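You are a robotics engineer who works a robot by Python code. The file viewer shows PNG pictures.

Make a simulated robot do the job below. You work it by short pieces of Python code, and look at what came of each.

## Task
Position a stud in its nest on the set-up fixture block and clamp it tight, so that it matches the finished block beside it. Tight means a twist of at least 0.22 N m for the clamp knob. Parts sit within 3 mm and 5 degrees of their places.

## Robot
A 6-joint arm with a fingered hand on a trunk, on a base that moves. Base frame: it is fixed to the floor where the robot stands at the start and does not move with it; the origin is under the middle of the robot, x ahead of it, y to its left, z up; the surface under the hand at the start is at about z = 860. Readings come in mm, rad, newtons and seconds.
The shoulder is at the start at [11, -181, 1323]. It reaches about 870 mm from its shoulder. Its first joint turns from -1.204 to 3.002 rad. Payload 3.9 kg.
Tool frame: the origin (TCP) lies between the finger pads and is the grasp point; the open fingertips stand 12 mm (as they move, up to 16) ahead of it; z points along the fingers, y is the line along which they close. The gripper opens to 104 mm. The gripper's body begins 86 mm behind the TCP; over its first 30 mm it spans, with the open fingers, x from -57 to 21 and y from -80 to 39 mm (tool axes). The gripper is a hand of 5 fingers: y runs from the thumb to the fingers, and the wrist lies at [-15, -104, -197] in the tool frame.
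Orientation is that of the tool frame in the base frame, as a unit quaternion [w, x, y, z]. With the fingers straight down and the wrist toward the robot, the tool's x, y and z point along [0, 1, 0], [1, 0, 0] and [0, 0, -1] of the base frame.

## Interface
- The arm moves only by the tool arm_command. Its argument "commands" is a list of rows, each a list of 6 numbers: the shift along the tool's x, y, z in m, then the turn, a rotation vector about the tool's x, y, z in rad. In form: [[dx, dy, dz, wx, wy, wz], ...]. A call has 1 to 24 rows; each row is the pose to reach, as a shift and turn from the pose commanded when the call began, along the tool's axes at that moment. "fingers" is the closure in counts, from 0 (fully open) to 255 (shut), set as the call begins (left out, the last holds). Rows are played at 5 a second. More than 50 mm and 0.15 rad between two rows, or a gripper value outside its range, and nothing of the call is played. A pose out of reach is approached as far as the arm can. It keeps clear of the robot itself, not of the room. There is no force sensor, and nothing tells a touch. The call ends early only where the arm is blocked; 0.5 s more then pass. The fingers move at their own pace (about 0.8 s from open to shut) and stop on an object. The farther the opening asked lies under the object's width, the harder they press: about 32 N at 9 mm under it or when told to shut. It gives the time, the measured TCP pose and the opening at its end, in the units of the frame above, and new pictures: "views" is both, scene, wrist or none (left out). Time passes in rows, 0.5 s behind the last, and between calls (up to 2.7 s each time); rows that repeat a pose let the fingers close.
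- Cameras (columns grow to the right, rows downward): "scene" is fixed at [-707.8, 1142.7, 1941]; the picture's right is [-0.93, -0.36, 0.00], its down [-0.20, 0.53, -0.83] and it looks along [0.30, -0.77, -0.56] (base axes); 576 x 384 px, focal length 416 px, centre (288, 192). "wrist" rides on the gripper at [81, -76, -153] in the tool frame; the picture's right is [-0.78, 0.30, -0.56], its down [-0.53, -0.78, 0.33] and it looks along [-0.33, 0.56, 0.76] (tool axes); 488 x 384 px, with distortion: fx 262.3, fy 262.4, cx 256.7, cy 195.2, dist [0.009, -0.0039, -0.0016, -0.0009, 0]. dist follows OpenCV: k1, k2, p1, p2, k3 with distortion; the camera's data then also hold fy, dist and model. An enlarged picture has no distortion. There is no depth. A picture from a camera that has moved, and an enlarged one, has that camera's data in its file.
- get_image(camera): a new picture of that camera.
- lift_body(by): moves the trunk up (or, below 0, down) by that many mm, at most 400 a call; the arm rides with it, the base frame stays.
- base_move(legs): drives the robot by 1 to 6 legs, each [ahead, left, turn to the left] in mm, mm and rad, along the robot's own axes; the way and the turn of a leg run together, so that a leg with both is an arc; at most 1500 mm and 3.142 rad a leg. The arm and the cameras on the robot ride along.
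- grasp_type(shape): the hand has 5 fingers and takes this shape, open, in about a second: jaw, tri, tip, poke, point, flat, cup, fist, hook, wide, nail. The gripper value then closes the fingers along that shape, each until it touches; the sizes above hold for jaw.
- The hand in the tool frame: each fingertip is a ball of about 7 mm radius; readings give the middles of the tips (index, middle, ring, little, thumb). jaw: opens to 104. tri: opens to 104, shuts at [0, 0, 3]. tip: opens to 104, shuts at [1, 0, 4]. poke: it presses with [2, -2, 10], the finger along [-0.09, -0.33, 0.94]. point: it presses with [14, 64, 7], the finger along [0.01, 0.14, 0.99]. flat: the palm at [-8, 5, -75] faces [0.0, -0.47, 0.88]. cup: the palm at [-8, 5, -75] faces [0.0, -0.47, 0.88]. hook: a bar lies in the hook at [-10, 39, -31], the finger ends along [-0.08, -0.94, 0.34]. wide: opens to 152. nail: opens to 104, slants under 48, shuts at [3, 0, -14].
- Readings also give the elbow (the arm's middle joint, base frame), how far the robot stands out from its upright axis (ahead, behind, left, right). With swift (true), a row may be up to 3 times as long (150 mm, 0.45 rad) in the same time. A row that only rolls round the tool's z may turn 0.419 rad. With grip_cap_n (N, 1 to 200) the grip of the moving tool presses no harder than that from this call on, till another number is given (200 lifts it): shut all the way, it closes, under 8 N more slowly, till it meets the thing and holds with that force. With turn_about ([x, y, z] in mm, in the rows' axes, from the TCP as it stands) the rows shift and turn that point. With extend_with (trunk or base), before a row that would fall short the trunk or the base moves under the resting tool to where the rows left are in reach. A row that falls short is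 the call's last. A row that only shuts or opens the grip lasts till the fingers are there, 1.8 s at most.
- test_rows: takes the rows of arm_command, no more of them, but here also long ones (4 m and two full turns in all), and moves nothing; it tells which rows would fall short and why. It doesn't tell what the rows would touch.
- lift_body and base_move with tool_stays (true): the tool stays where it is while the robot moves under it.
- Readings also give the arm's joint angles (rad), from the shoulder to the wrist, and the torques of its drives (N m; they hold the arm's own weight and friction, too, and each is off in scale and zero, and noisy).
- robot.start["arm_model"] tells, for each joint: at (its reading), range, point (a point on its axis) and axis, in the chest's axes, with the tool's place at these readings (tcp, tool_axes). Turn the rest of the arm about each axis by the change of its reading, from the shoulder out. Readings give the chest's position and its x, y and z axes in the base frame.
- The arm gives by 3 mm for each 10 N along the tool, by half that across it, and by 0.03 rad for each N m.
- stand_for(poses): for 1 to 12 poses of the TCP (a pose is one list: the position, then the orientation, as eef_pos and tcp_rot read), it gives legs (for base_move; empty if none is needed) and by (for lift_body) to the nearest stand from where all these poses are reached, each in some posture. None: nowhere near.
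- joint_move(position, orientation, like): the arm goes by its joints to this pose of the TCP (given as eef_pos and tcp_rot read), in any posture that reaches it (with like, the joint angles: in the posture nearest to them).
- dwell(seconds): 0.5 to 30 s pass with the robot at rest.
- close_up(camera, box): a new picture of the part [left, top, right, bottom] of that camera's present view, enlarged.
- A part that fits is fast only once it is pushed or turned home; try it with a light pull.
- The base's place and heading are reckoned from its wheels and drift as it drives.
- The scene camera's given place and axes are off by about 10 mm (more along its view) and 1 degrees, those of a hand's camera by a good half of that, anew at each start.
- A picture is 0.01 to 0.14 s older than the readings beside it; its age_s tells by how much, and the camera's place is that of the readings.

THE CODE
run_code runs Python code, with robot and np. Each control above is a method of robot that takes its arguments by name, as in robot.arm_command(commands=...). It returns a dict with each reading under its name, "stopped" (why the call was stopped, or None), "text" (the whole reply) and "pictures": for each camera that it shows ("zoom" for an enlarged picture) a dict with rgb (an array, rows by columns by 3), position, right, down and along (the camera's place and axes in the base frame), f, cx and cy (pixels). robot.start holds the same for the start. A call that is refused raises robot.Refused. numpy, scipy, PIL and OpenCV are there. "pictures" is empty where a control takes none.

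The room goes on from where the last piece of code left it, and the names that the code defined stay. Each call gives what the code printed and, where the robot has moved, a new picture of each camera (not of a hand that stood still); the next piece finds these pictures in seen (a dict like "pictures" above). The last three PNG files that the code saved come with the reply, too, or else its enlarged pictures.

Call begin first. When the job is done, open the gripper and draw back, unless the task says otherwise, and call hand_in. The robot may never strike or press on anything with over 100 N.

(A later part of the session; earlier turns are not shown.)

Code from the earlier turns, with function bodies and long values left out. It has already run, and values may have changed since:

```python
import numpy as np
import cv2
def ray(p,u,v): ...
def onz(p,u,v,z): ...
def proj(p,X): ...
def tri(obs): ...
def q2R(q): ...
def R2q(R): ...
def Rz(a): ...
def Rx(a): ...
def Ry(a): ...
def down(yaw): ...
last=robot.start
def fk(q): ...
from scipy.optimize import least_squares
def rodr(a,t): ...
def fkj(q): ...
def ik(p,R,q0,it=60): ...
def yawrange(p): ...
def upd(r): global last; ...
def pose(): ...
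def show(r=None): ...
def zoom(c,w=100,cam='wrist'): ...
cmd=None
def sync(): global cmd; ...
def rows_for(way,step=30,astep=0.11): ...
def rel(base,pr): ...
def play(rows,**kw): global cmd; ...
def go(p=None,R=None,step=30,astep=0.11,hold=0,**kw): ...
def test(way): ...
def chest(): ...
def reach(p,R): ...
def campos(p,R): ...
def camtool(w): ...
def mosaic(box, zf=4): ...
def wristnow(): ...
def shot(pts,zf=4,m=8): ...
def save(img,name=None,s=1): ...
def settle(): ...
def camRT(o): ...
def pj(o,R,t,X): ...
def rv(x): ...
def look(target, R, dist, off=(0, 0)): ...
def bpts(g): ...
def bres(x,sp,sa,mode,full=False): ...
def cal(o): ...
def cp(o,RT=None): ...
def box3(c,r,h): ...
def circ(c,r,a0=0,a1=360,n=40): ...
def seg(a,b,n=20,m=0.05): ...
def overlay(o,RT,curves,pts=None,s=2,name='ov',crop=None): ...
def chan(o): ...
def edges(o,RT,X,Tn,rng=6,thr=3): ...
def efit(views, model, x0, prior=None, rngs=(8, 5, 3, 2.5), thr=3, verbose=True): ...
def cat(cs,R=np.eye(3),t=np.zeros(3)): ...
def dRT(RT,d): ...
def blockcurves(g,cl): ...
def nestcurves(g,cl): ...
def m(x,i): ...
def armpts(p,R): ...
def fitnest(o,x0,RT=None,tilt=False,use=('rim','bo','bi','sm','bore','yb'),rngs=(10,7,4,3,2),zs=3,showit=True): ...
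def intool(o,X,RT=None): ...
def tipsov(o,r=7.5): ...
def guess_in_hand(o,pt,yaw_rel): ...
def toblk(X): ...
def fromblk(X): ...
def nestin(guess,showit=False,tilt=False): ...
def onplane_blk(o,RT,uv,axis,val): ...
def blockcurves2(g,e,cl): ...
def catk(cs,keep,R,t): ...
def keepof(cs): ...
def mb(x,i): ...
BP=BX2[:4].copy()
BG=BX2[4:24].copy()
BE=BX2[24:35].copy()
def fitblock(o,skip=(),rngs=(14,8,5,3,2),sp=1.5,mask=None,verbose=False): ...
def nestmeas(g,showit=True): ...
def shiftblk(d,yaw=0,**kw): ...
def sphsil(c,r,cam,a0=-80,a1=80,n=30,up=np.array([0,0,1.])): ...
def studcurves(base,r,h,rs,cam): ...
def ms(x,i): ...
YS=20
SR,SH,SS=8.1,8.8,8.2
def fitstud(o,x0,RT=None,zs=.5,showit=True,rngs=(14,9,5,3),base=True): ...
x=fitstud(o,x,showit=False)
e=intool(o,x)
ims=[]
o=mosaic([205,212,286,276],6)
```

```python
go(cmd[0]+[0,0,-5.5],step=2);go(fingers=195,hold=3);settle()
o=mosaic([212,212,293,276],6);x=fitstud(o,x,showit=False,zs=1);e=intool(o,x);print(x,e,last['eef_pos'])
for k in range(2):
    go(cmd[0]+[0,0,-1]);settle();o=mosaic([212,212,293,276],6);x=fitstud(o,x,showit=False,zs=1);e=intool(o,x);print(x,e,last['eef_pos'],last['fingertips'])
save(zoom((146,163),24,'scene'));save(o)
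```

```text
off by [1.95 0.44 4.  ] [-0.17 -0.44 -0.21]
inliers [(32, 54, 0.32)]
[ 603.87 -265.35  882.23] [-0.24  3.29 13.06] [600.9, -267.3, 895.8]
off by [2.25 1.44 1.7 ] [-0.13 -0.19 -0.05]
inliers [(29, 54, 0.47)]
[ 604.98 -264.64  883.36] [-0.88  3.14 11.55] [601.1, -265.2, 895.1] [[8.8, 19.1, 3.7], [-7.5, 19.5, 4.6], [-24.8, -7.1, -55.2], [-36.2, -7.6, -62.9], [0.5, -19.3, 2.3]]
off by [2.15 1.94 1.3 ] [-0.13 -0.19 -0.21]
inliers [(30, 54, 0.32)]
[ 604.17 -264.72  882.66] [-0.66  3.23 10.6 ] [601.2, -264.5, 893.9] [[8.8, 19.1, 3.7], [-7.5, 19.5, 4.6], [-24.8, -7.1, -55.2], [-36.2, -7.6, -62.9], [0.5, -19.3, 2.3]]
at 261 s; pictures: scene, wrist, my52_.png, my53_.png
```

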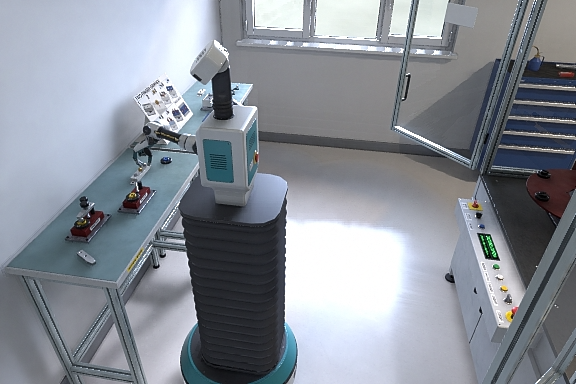

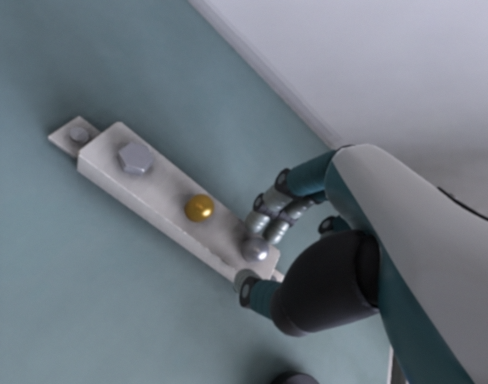

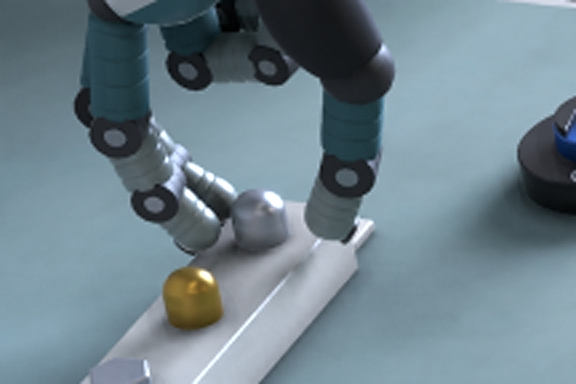

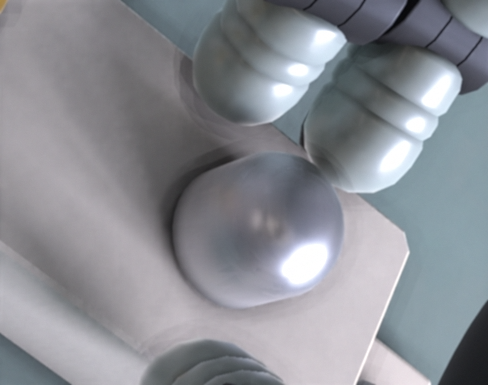

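```python
go(cmd[0]+cmd[1]@[-0.4,1.0,0]);ims=[]
go(fingers=212,grip_cap_n=5,hold=3);print(last['finger_gap'],last['fingertips'])
go(fingers=228,hold=6);print(last['finger_gap'],last['fingertips'],last['eef_pos']);o=mosaic([205,212,286,276],6);ims.append(o['rgb'])
go(cmd[0]+[0,0,6],step=2);settle();print(last['finger_gap'],last['fingertips'],last['eef_pos']);o=mosaic([205,212,286,276],6);ims.append(o['rgb'])
upd(robot.dwell(seconds=10));print(last['finger_gap'],last['fingertips'],last['eef_pos']);o=mosaic([205,212,286,276],6);ims.append(o['rgb'])
save(np.hstack(ims));save(zoom((146,163),24,'scene'))
```

```text
17.1 [[9.1, 15.9, 3.6], [-8.0, 15.3, 4.6], [-24.5, -6.3, -55.2], [-36.2, -7.6, -62.9], [-0.1, -17.0, 2.6]]
12.9 [[8.1, 12.9, 4.4], [-10.1, 12.3, 3.1], [-25.1, -4.8, -63.9], [-37.2, -6.0, -69.7], [0.9, -11.9, 1.9]] [601.7, -264.9, 893.2]
12.8 [[8.1, 12.9, 4.4], [-7.2, 11.7, 3.4], [-25.1, -4.8, -63.9], [-37.2, -6.0, -69.7], [0.9, -11.9, 1.9]] [601.7, -266.1, 900.5]
13.0 [[8.6, 12.8, 2.8], [-7.2, 11.7, 3.4], [-25.1, -4.8, -63.9], [-37.2, -6.0, -69.7], [0.4, -12.1, 2.1]] [601.7, -266.1, 900.4]
at 277 s; pictures: scene, wrist, my54_.png, my55_.png
```

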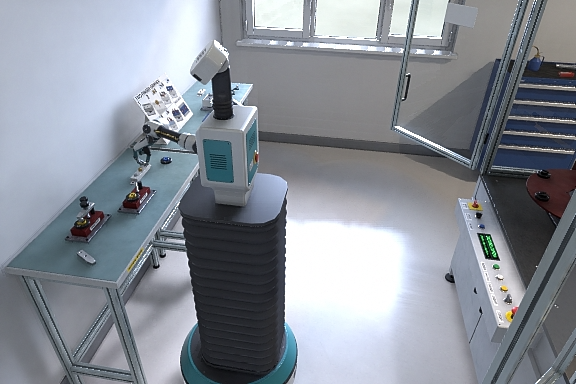

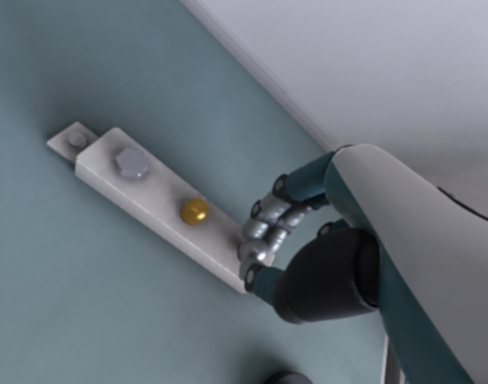

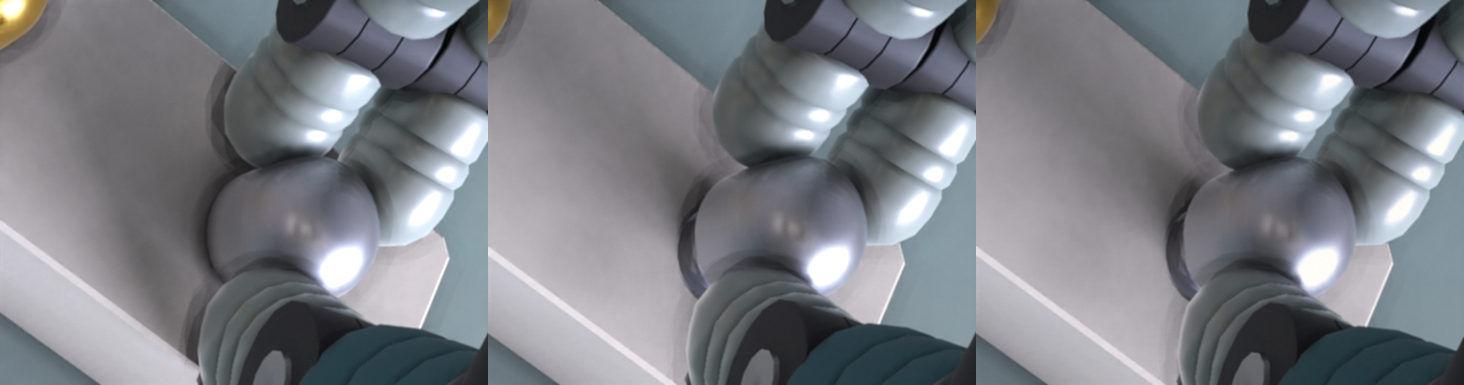

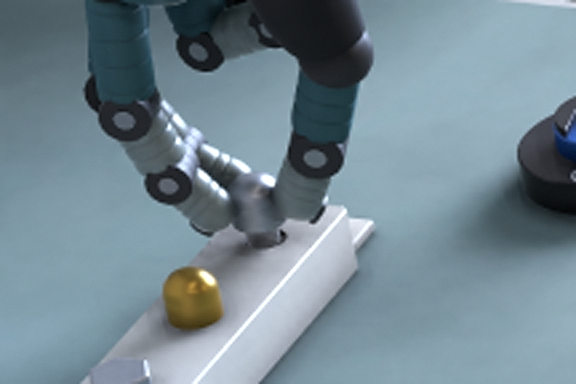

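```python
go(cmd[0]+[0,0,22],step=3);settle();print(last['finger_gap'],last['fingertips'],last['eef_pos']);o=mosaic([205,212,286,276],6);save(o,s=2);save(zoom((146,160),24,'scene'))
```

```text
12.1 [[9.7, 12.6, 3.9], [-8.3, 11.4, 4.6], [-25.1, -5.1, -61.5], [-36.5, -7.0, -66.7], [1.2, -12.0, 1.1]] [600.8, -266.0, 922.5]
at 280 s; pictures: scene, wrist, my56_.png, my57_.png
```

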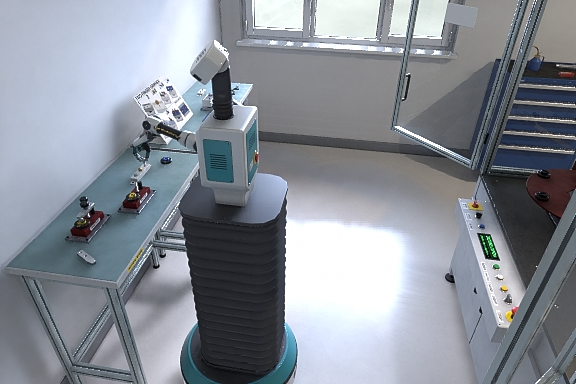

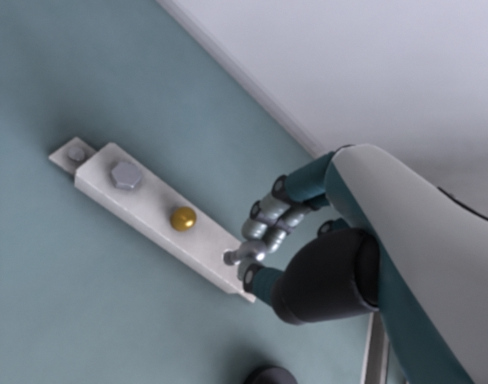

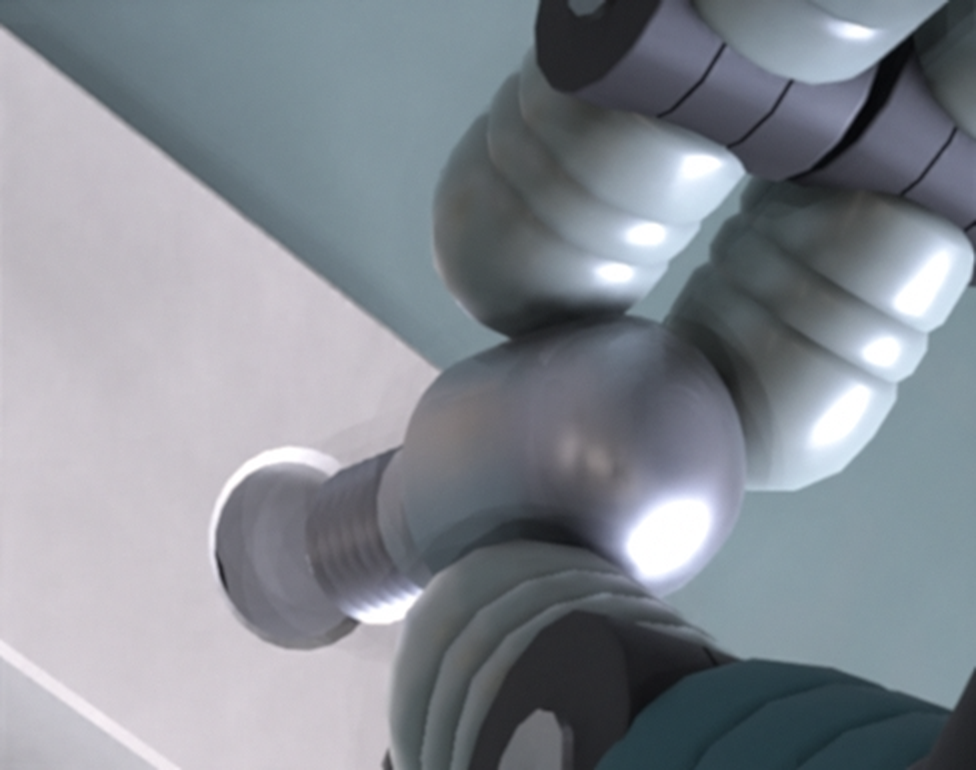

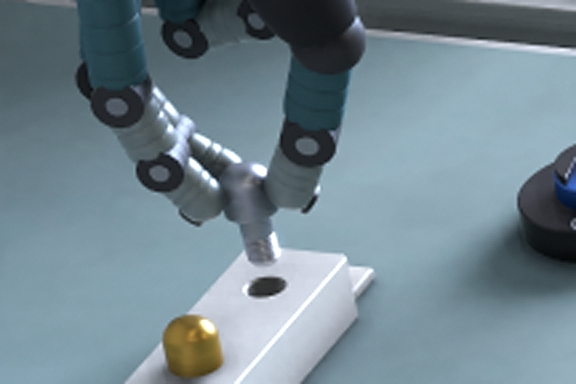

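```python
go([cmd[0][0],cmd[0][1],960],step=10)
tg=fromblk([0,0,0])-down(YS)@[0,2,0]
play(rows_for([([560,0,960],down(YS)),([tg[0],tg[1],960],down(YS))],step=18));settle()
print(last['finger_gap'],last['fingertips'],last['eef_pos'])
o=mosaic([105,165,303,384],4);o6=mosaic([205,212,286,276],6)
RT,X,E=fitblock(o,skip=('p1','p2','st','hp','H'),verbose=True)
save(overlay(o,RT,[X],E,s=1));save(o6,s=2);zs_=zoom((134,189),24,'scene');save(zs_)
```

```text
12.2 [[8.1, 12.2, 4.3], [-9.2, 12.1, 4.2], [-24.9, -6.1, -61.4], [-36.9, -7.3, -67.0], [0.0, -14.1, 3.9]] [475.6, 5.7, 961.1]
inliers [(54, 155, 0.09)]
cam corr [-0.35 -1.12 -0.29 -0.16  2.46 -0.97] sd [0.33 0.47 0.26 1.72 1.35 1.14]
at 287 s; pictures: scene, wrist, my58_.png, my59_.png, my60_.png
```

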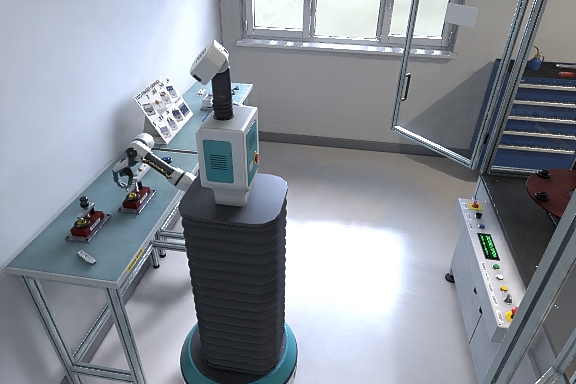

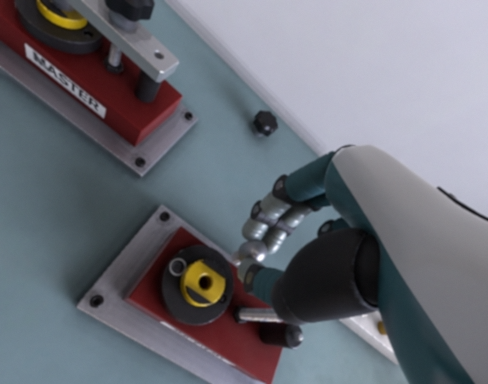

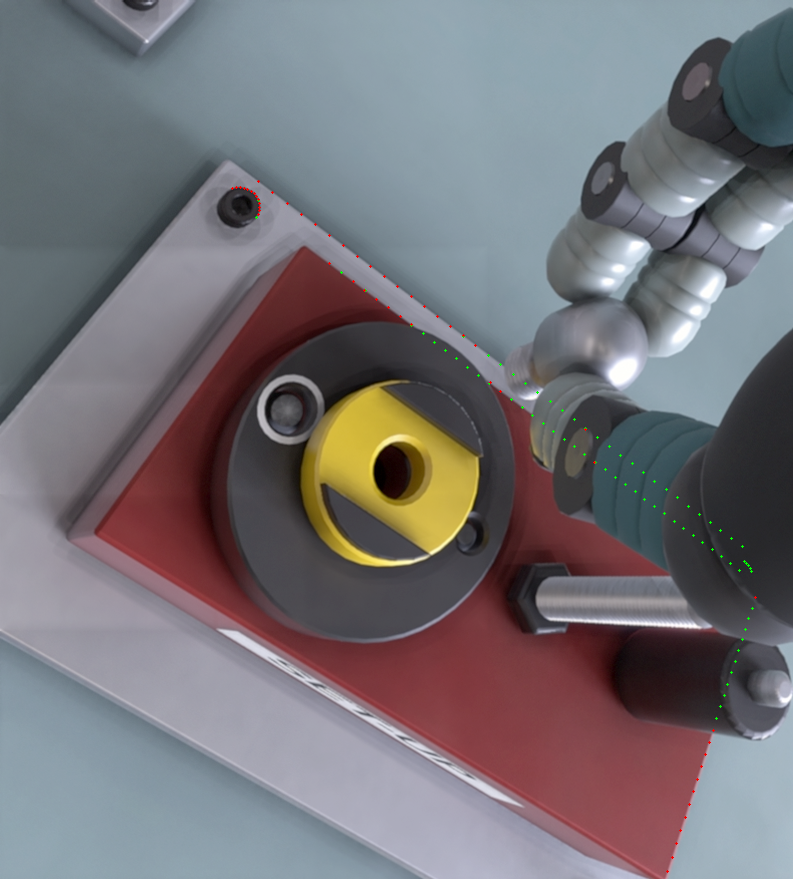

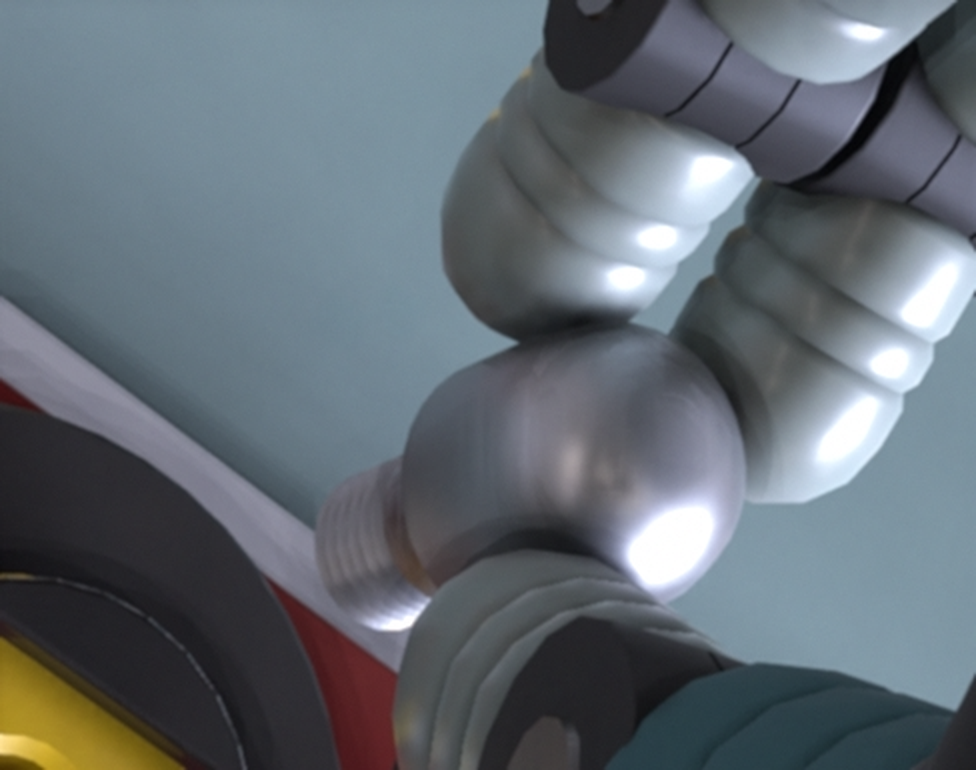

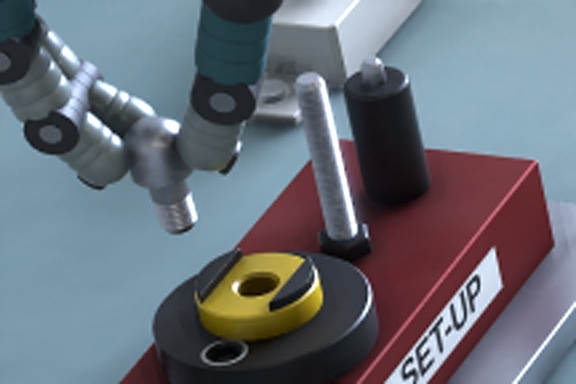

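```python
print(last['text']);print(cmd[0]);sync()
for y in (20,35,50):
    for z in (960,935):
        print(y,z,reach([tg[0],tg[1],z],down(y)));test([([tg[0],tg[1],z],down(y))])
```

```text
clock: 286.7
eef_pos: [475.6, 5.7, 961.1]
tcp_rot: [0.002, 0.574, 0.819, 0.0]
finger_gap: 12.2
shape: tri
fingertips: [[8.1, 12.2, 4.3], [-9.2, 12.1, 4.2], [-24.9, -6.1, -61.4], [-36.9, -7.3, -67.0], [0.0, -14.1, 3.9]]
joint angles: [0.319, -0.164, 0.0, 1.847, -0.079, -1.518, -0.159]
joint torques: [13.69, -2.17, 0.73, 9.51, -0.57, 1.01, 0.03]
elbow: [101.6, -28.5, 1020.8]
trunk travel left (down, up): [-425.0, 32.0]
robot x, y, heading: [-61.4, 65.3, 0.21]
stands out: [567.0, 316.0, 284.0, 284.0]
chest position: [-89.0, 57.4, 1322.1]
chest axes: [[0.9776, 0.2103, -0.0044], [-0.2103, 0.9776, 0.0017], [0.0046, -0.0007, 1.0]]
[447.42   6.79 960.  ]
20 960 (array([ 0.25, -0.19,  0.  ,  1.94, -0.09, -1.54, -0.18]), np.float64(0.0))
would fall short: row 1 (row 1: the arm would meet the robot's body; short by 25.0 mm and 0.0 rad; no clear posture reaches the last pose from here; it does with the base 100.0 mm ahead and 0.0 to the left; it does with the tool turned by [-0.087, 0.244, 0.0] rad about the base axes; with extend_with the robot looks for a place from which the rows are in reach)
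fingertips at the last pose, as now bent (base frame): [[456.0, 19.0, 955.0], [461.0, 2.0, 955.0], [450.0, -19.0, 1020.0], [453.0, -30.0, 1026.0], [434.0, 2.0, 956.0]]
20 935 (array([ 0.21, -0.18,  0.  ,  1.9 , -0.08, -1.47, -0.18]), np.float64(0.0))
would fall short: row 1 (row 1: the arm would meet the robot's body; short by 32.0 mm and 0.0 rad; no clear posture reaches the last pose from here; it does with the base 71.0 mm ahead and 71.0 to the left; it does with the tool turned by [-0.087, 0.244, 0.0] rad about the base axes; with extend_with the robot looks for a place from which the rows are in reach)
fingertips at the last pose, as now bent (base frame): [[456.0, 19.0, 930.0], [461.0, 2.0, 930.0], [450.0, -19.0, 995.0], [453.0, -30.0, 1001.0], [434.0, 2.0, 931.0]]
35 960 (array([ 0.27, -0.08,  0.  ,  1.94,  0.16, -1.61, -0.35]), np.float64(0.1))
every row is in reach
fingertips at the last pose, as now bent (base frame): [[453.0, 21.0, 955.0], [462.0, 6.0, 955.0], [456.0, -17.0, 1020.0], [462.0, -28.0, 1026.0], [436.0, -1.0, 956.0]]
35 935 (array([ 0.24, -0.08,  0.  ,  1.9 ,  0.17, -1.53, -0.36]), np.float64(0.1))
every row is in reach
fingertips at the last pose, as now bent (base frame): [[453.0, 21.0, 930.0], [462.0, 6.0, 930.0], [456.0, -17.0, 995.0], [462.0, -28.0, 1001.0], [436.0, -1.0, 931.0]]
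50 960 (array([ 0.31,  0.02,  0.  ,  1.92,  0.4 , -1.67, -0.51]), np.float64(0.0))
every row is in reach
fingertips at the last pose, as now bent (base frame): [[449.0, 22.0, 955.0], [461.0, 10.0, 955.0], [462.0, -14.0, 1020.0], [471.0, -22.0, 1026.0], [438.0, -3.0, 956.0]]
50 935 (array([ 0.28,  0.01,  0.  ,  1.87,  0.39, -1.6 , -0.54]), np.float64(0.0))
every row is in reach
fingertips at the last pose, as now bent (base frame): [[449.0, 22.0, 930.0], [461.0, 10.0, 930.0], [462.0, -14.0, 995.0], [470.0, -22.0, 1001.0], [438.0, -3.0, 931.0]]
at 287 s; pictures: scene, wrist
```

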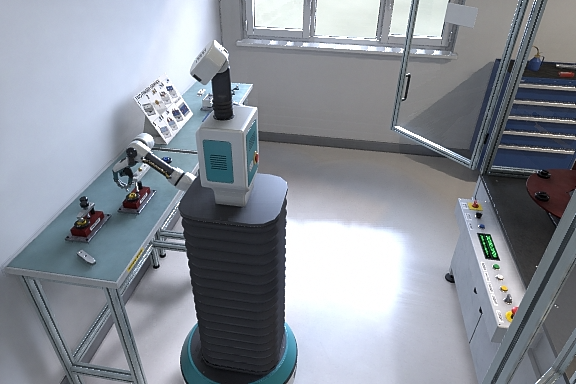

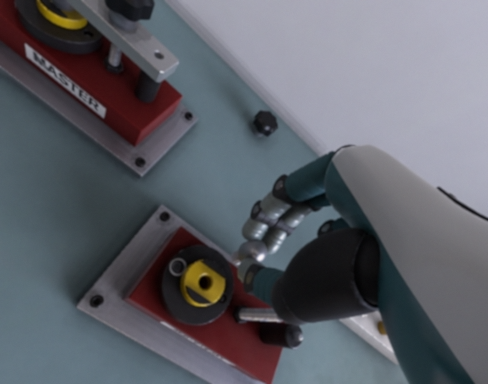

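```python
def play(rows,**kw):
    global cmd
    r=None
    for i in range(0,len(rows),24):
        ch=rows[i:i+24]
        r=upd(robot.arm_command(commands=[rel(cmd,x) for x in ch],**kw))
        if r.get('stopped') or 'short' in r['text']:
            print('!!',[l for l in r['text'].split('\n') if 'short' in l or 'stop' in l]);sync();raise RuntimeError('move ended early')
        cmd=ch[-1]
    return r
YS=45
go(cmd[0],down(YS),astep=0.07);show()
tg=fromblk([0,0,0])-down(YS)@[0,2,0]
go([tg[0],tg[1],960],step=10);go([tg[0],tg[1],955],step=3);settle();show()
o=mosaic([105,165,303,384],4);o6=mosaic([205,212,286,276],6)
RT,X,E=fitblock(o,skip=('p1','p2','st','hp','H'),verbose=True)
save(overlay(o,RT,[X],E,s=1));save(o6,s=2);zs_=zoom((134,189),24,'scene');save(zs_)
```

```text
{'clock': 288.4, 'eef_pos': [475.6, 7.3, 962.1], 'tcp_rot': [-0.003, 0.383, 0.924, 0.0], 'finger_gap': 12.2, 'joint angles': [0.37, -0.003, 0.0, 1.822, 0.33, -1.627, -0.457], 'robot x, y, heading': [-61.4, 65.3, 0.21], 'chest position': [-88.7, 56.9, 1322.1]}
{'clock': 291.1, 'eef_pos': [448.0, 6.9, 954.3], 'tcp_rot': [-0.002, 0.384, 0.923, 0.001], 'finger_gap': 12.2, 'joint angles': [0.29, -0.026, 0.0, 1.92, 0.309, -1.642, -0.457], 'robot x, y, heading': [-61.4, 65.3, 0.21], 'chest position': [-89.1, 57.0, 1322.1]}
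inliers [(162, 275, 0.11)]
cam corr [-0.38 -1.67 -0.34 -1.9   2.06 -1.16] sd [0.22 0.19 0.17 0.7  1.06 0.44]
at 291 s; pictures: scene, wrist, my61_.png, my62_.png, my63_.png
```

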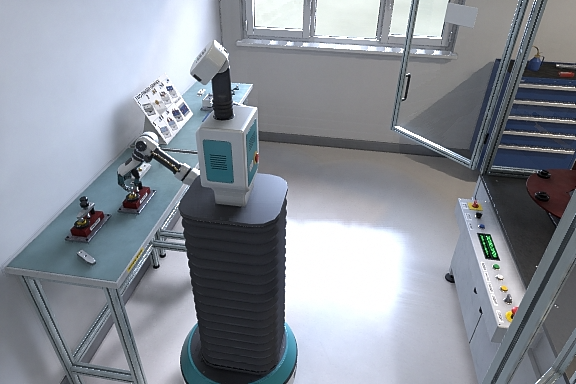

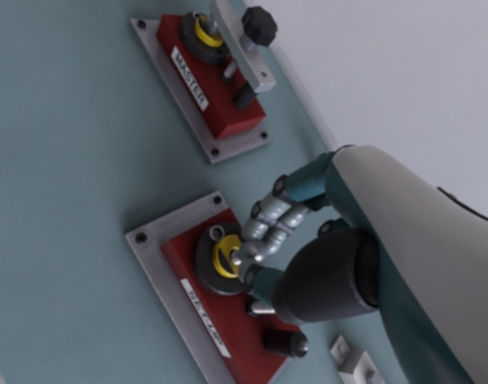

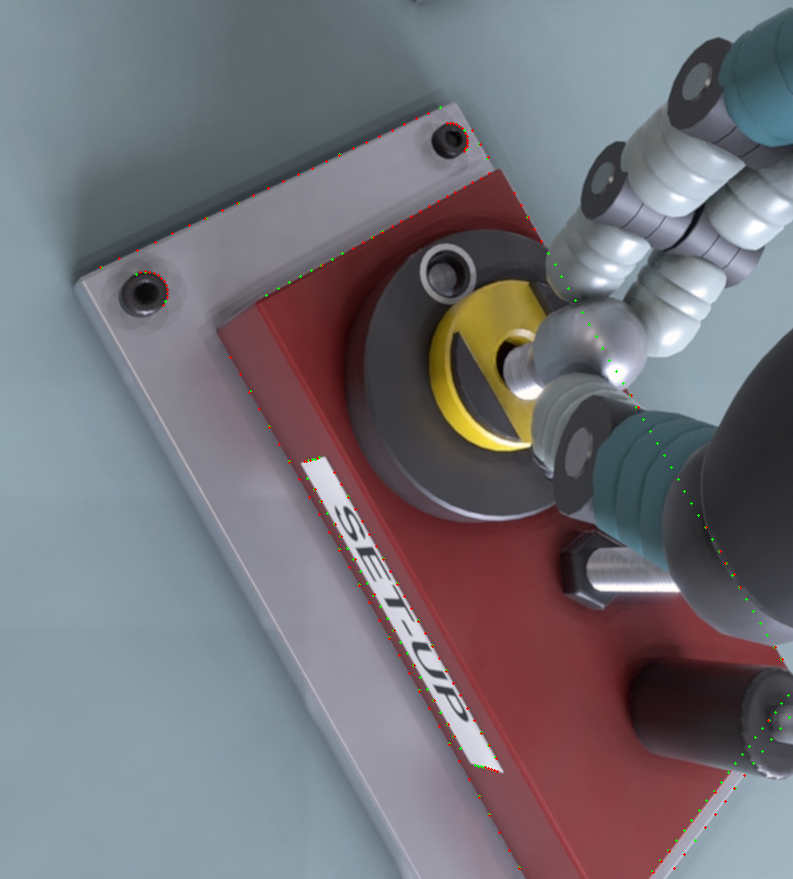

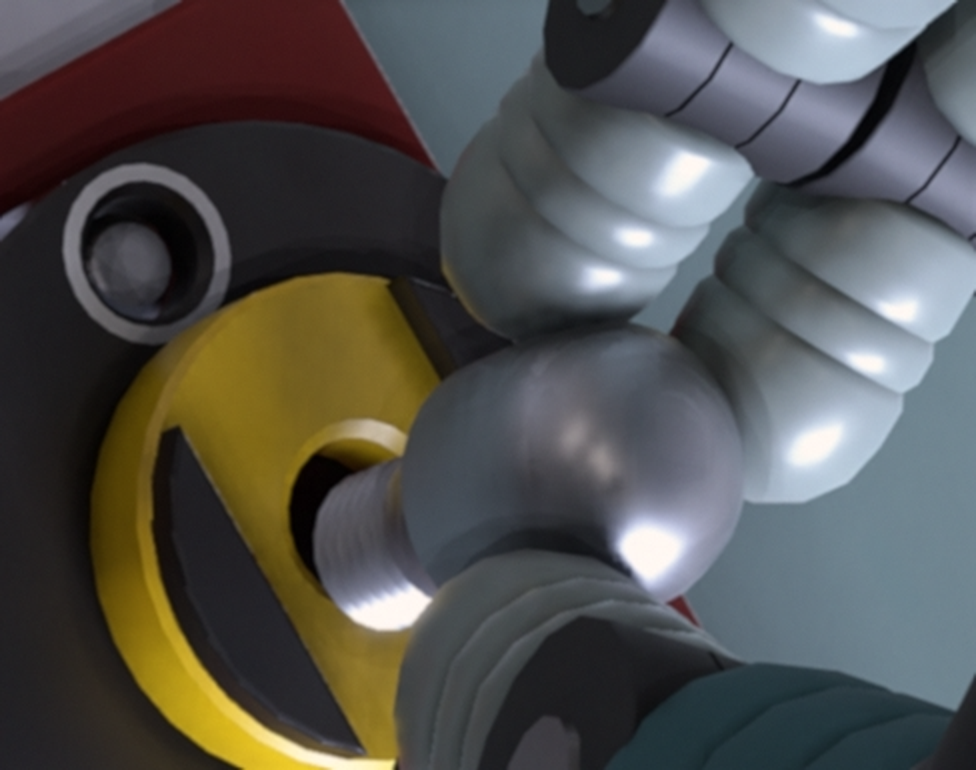

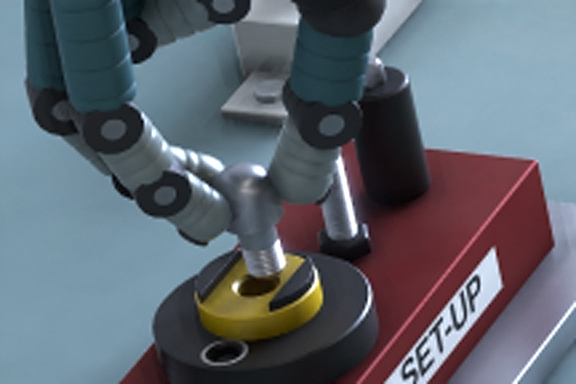

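```python
def scenecal(z):
    # refine the scene camera on the block's edges (rotation and a 2D shift)
    return
zb=zoom((137,199),56,'scene')
RS0=camRT(zb)
print(pj(zb,*RS0,np.array([fromblk(p) for p in [[-36,32,0],[-36,-32,0],[100,-32,0],[100,32,0],[-58,-50,-29],[122,-50,-29],[-58,50,-29],[46.25,0,59],[78.5,0,44.7]]])))
save(zb,s=2)
```

```text
[[147.13 221.1 ]
 [289.81 234.5 ]
 [425.41  58.22]
 [290.53  46.35]
 [320.95 324.54]
 [495.03  88.23]
 [ 97.88 302.98]
 [276.92   5.91]
 [316.66  -6.09]]
at 291 s; pictures: my64_.png
```

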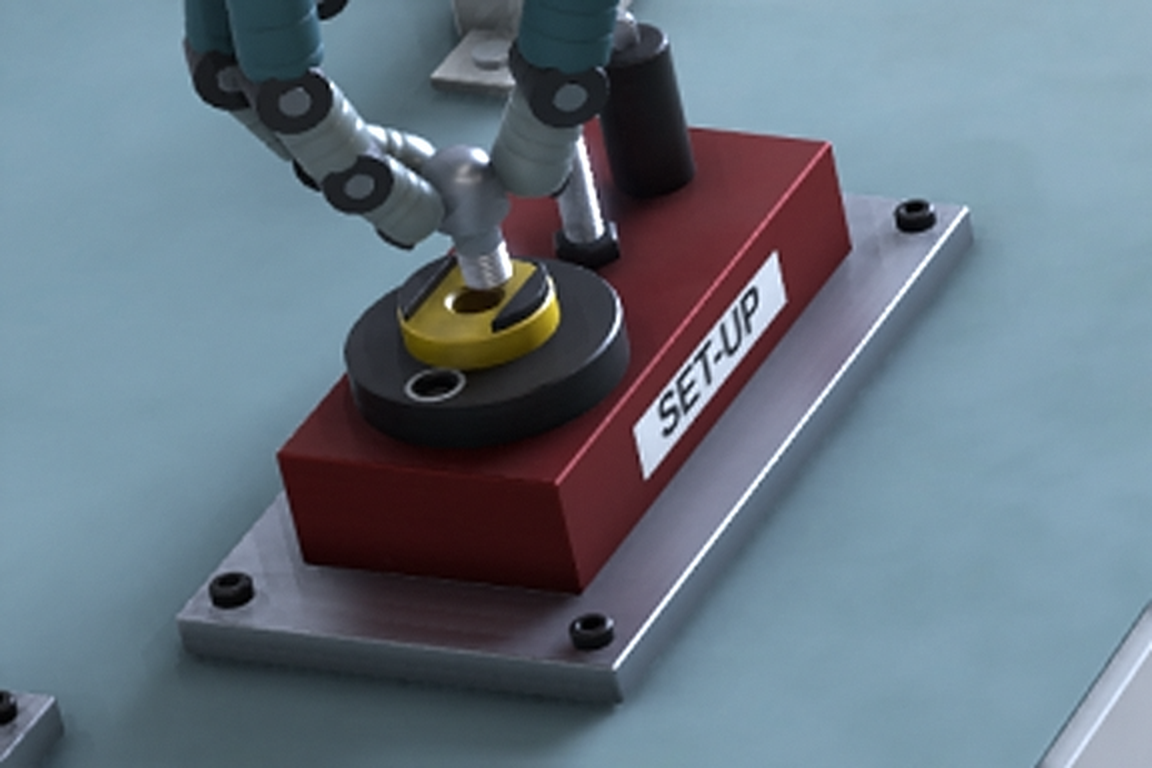

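```python
P3=np.array([fromblk(p) for p in [[-35.6,31.8,0],[-35.6,-31.8,0],[99.7,-31.8,0],[-57.8,-49.7,-29.2],[122,-49.7,-29.2],[-57.8,49.7,-29.2]]])
P2=(np.array([(277,454),(558,484),(831,143),(616,668),(968,208),(178,617)])+.5)/2-.5
s=least_squares(lambda d:np.r_[(pj(zb,*dRT(RS0,d),P3)-P2).ravel()/.5,d/[10,10,10,17,17,17]],np.zeros(6));print(s.x,s.fun[:12]*.5)
cl=toblk(RS0[1]);C=blockcurves2(BG,BE,cl);cs=[C[k] for k in C if k not in('p1','p2','st','hp','H')];Xs,Ts=catk(cs,keepof(cs),Rz(BP[3]),BP[:3])
d,E,s=efit([zb],lambda d,i:(dRT(RS0,d),Xs,Ts),s.x,prior=lambda d:d/[10,10,10,17,17,17],rngs=(3,2));print(d)
RS=dRT(RS0,d)
print('bore in scene zoom',pj(zs_,*RS,fromblk([0,0,20])),'bore in wrist x2',pj(o6,*RT,fromblk([0,0,20]))*2+.5)
save(zs_,s=2)
def ax_circ(c,ax,r,cam,a0,a1,n=20):
    ax=ax/np.linalg.norm(ax);u=cam-c;u=u-ax*(u@ax);u/=np.linalg.norm(u);v=np.cross(ax,u);a=np.radians(np.linspace(a0,a1,n))
    return c+r*(np.outer(np.cos(a),u)+np.outer(np.sin(a),v)),np.outer(-np.sin(a),u)+np.outer(np.cos(a),v)
def cylsides(c0,c1,r,cam,n=8):
    ax=(c1-c0)/np.linalg.norm(c1-c0);v=np.cross(ax,cam-c0);v/=np.linalg.norm(v)
    return [seg(c0+s*r*v,c1+s*r*v,n) for s in(-1,1)]
def studfull(x,cam,scene=False):
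    c=x[:3];ax=np.array([x[3]/57.3,x[4]/57.3,1]);ax/=np.linalg.norm(ax);L,rs=x[5:7];b=c-ax*SH;tp=b-ax*L
    cs=[ax_circ(tp,ax,rs,cam,-80,80),ax_circ(b,ax,SR,cam,-80,80),sphsil(c,SS,cam,up=ax)]
    cs+=cylsides(tp,tp+ax*(L-(3 if scene else 9)),rs,cam)
    return cs,tp,b
def fitstud2(o6,RT,zs_,x0,showit=True,fixL=False):
    m=lambda x,i:((RT,RS)[i],*cat(studfull(x,(RT,RS)[i][1],i==1)[0]))
    zs2=dict(zs_);k=2.0;zs2['rgb']=cv2.resize(zs_['rgb'],None,fx=1/k,fy=1/k,interpolation=cv2.INTER_AREA);zs2['f']=zs_['f']/k;zs2['cx']=(zs_['cx']+.5)/k-.5;zs2['cy']=(zs_['cy']+.5)/k-.5;zs2.pop('_c',None)
    x,E,s=efit([o6,zs2],m,x0,prior=lambda y:np.r_[y[3:5]/10,(y[5]-x0[5])/(.1 if fixL else 3),(y[6]-x0[6])/.3],rngs=(10,7,4,3,2),thr=2)
    _,tp,b=studfull(x,RT[1]);print('dome',toblk(x[:3]),'base',toblk(b),'tip',toblk(tp),'tilt',x[3:5],'L,r',x[5:])
    if showit: save(np.hstack([overlay(o6,RT,[m(x,0)[1]],E[0],s=2)[:768],overlay(zs2,RS,[m(x,1)[1]],E[1],s=4)[:768]]))
    return x,toblk(tp),toblk(b)
oc=cp(o6,RT);sc=cp(zs_,RS)
tp0,r1=tri([(oc,194,273),(sc,266,264)]);c0,r2=tri([(oc,300,231),(sc,248,194)]);print(toblk(tp0),r1,toblk(c0),r2)
ax=(c0-tp0);Lg=np.linalg.norm(ax)-SH;ax/=ax[2]
xs,tp,bs=fitstud2(o6,RT,zs_,np.r_[c0,ax[:2]*57.3,Lg,4.7])
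```

```text
[ -8.06  19.09   5.99 -16.97  10.85   4.87] [ 0.21  0.39  0.22  0.76  0.24  0.63 -0.01 -0.93  0.16 -0.8  -0.8  -0.06]
inliers [(118, 217, 0.24)]
[-11.48   8.03   5.84 -13.95   9.6    9.01]
bore in scene zoom [[255.97 286.37]] bore in wrist x2 [[357.62 520.4 ]]
[ 1.42 -3.28 26.91] [array([-1.8,  1.8]), array([-1.2, -0.4])] [ 0.7  -2.73 50.38] [array([-6.1,  5.2]), array([-3.3, -1.5])]
inliers [(41, 86, 0.14), (58, 86, 0.55)]
dome [ 1.07 -1.78 50.26] base [ 1.16 -2.33 41.47] tip [ 1.3  -3.26 26.45] tilt [3.35 1.3 ] L,r [15.05  4.99]
at 291 s; pictures: my65_.png
```

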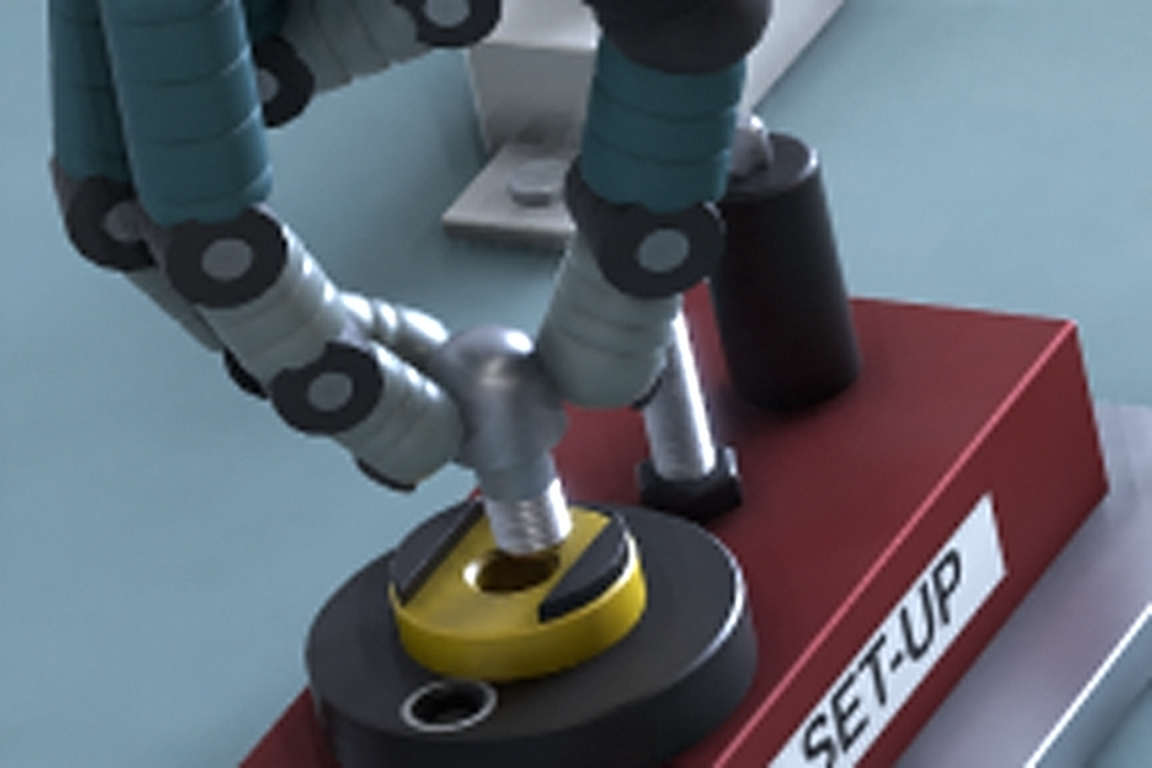

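```python
def moveabout(pw,dR,dp,**kw):
    # turn by dR about the world point pw (as the commanded frame sees it) and shift by dp
    return go(pw+dR@(cmd[0]-pw)+dp,dR@cmd[1],**kw)
def upright(tl): return rv(np.radians([tl[1],-tl[0],0]))
def studmeas(xs,showit=True,fixL=True):
    global o6,RT,zs_
    o=mosaic([105,165,303,384],4);o6=mosaic([205,212,286,276],6);RT,X,E=fitblock(o,skip=('p1','p2','st','hp','H'));zs_=zoom((134,189),24,'scene')
    c=RT[1]+RT[0]@xs['c'];ax=RT[0]@xs['ax']
    x,tp,b=fitstud2(o6,RT,zs_,np.r_[c,ax[:2]/ax[2]*57.3,15.05,4.95],showit=False,fixL=fixL)
    if showit:
        cs=studfull(x,RT[1])[0]+[circ(fromblk([0.1,0.4,20]),5.9)];save(overlay(o6,RT,cs,s=2));save(overlay(zs_,RS,studfull(x,RS[1],True)[0]+[circ(fromblk([0.1,0.4,20]),5.9)],s=2))
    return x,tp,b
def studcam(x,RT): return dict(c=RT[0].T@(x[:3]-RT[1]),ax=RT[0].T@np.array([x[3]/57.3,x[4]/57.3,1]))
sc_=studcam(xs,RT)
moveabout(fromblk(tp),upright(xs[3:5]),Rz(BP[3])@(np.array([0.1,0.4,23.5])-tp),astep=0.03,step=2);settle()
xs,tp,bs=studmeas(sc_);sc_=studcam(xs,RT);print(last['finger_gap'])
```

```text
inliers [(116, 275, 0.09)]
inliers [(36, 86, 0.14), (45, 86, 0.58)]
dome [ 0.34  0.28 47.33] base [ 0.37  0.33 38.53] tip [ 0.43  0.42 23.48] tilt [-0.38  0.15] L,r [15.06  4.99]
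12.2
at 293 s; pictures: scene, wrist, my67_.png, my68_.png
```

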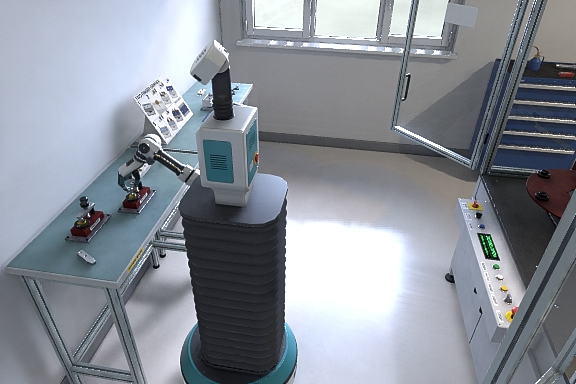

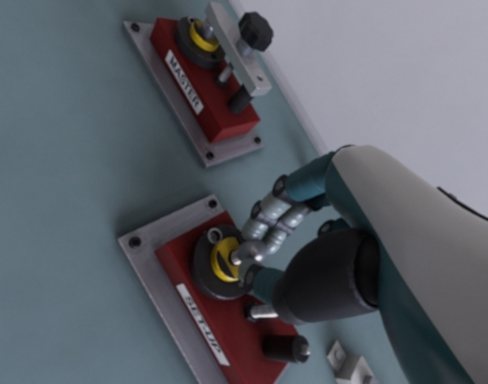

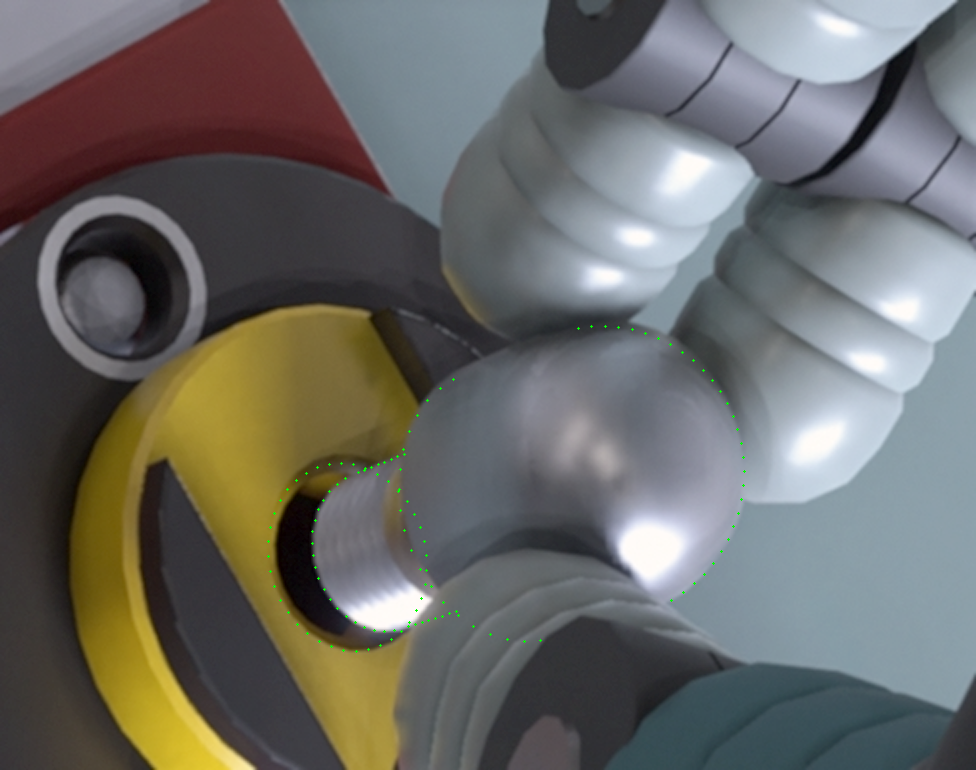

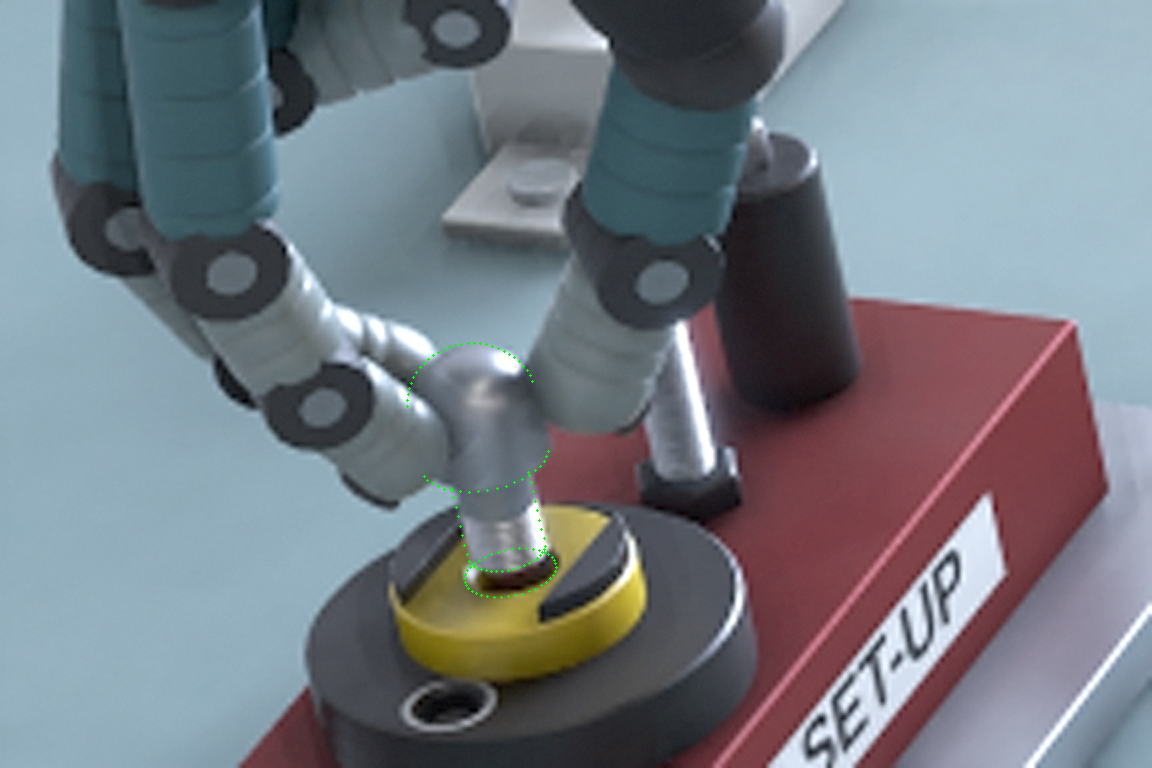

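```python
shiftblk([-0.3,0,-2.5],step=1.3);settle();xs,tp,bs=studmeas(sc_,False);sc_=studcam(xs,RT)
shiftblk([(0.1-tp[0])*.8,(0.4-tp[1])*.8,-5],step=1.0);settle();xs,tp,bs=studmeas(sc_);print(last['finger_gap'],last['eef_pos'],cmd[0])
```

```text
inliers [(122, 275, 0.08)]
inliers [(40, 86, 0.23), (46, 86, 0.5)]
dome [-0.23  0.31 45.9 ] base [-0.17  0.33 37.1 ] tip [-0.09  0.38 22.06] tilt [-0.24  0.29] L,r [15.05  4.99]
inliers [(107, 251, 0.08)]
inliers [(24, 86, 0.17), (50, 86, 0.39)]
dome [-0.44  0.67 40.86] base [-0.67  0.02 32.08] tip [-1.07 -1.1  17.08] tilt [ 4.49 -0.58] L,r [15.05  4.68]
12.2 [447.5, 9.0, 945.5] [449.52   7.53 944.6 ]
at 297 s; pictures: scene, wrist, my69_.png, my70_.png
```

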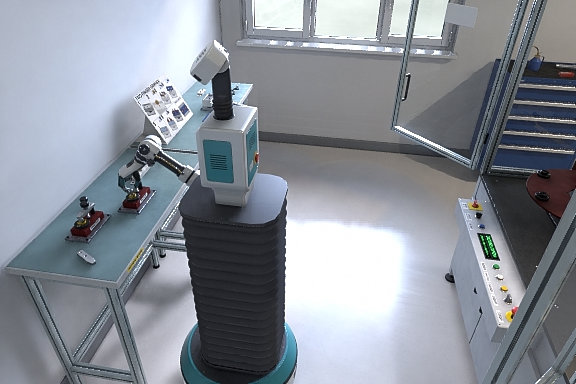

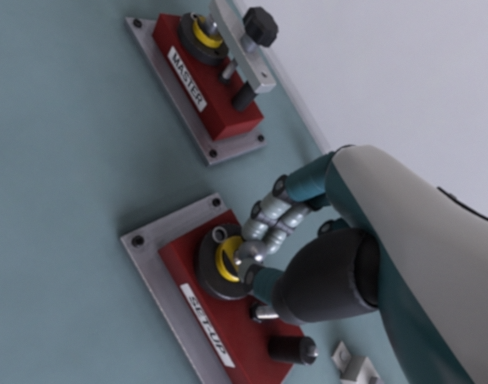

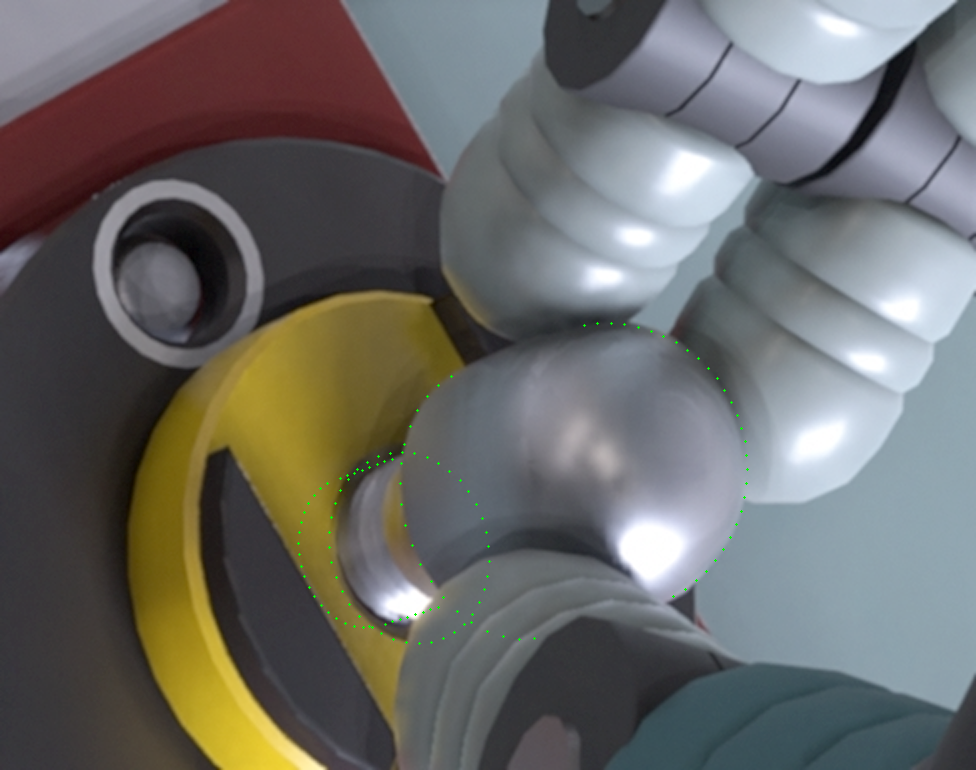

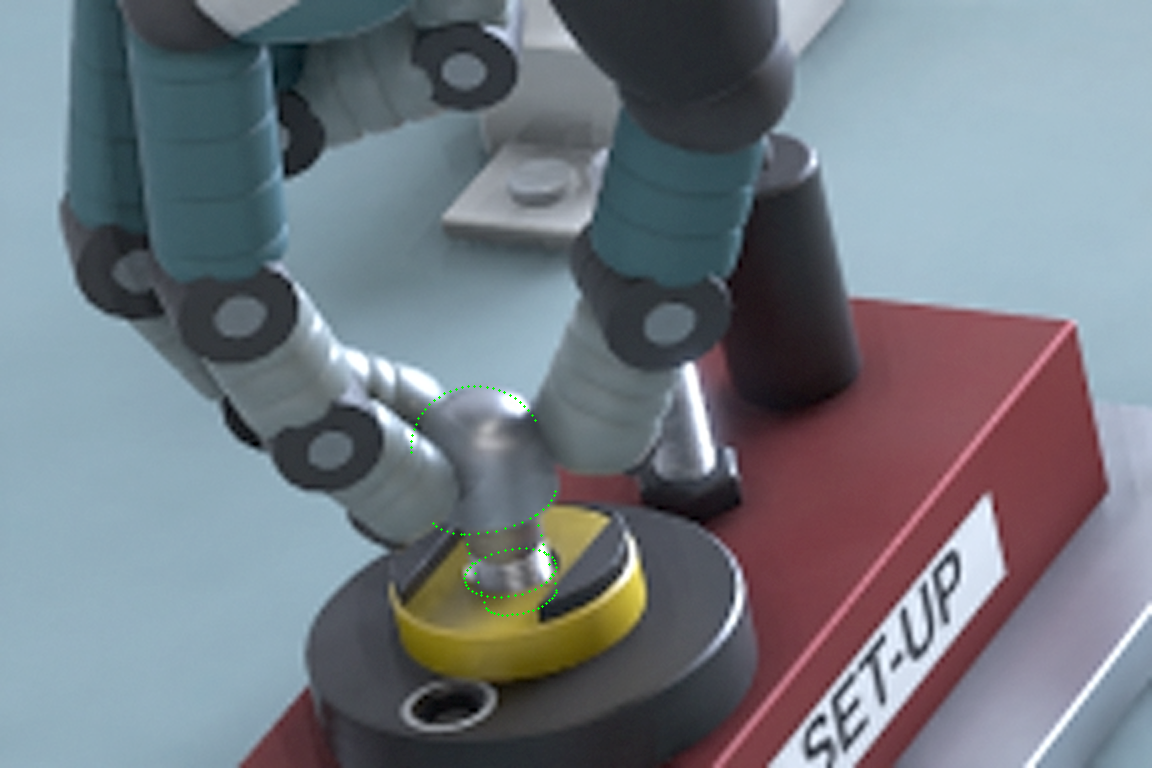

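```python
shiftblk([0.3,-0.1,-8],step=1.0);settle();print(last['finger_gap'],last['eef_pos'],cmd[0])
a=zoom((134,189),24,'scene')
go(fingers=190,hold=5);settle()
b_=zoom((134,189),24,'scene');save(np.hstack([a['rgb'],b_['rgb']]));save(mosaic([205,212,286,276],6))
```

```text
12.2 [449.2, 8.0, 935.8] [449.49   7.22 936.6 ]
at 302 s; pictures: scene, wrist, my71_.png, my72_.png
```

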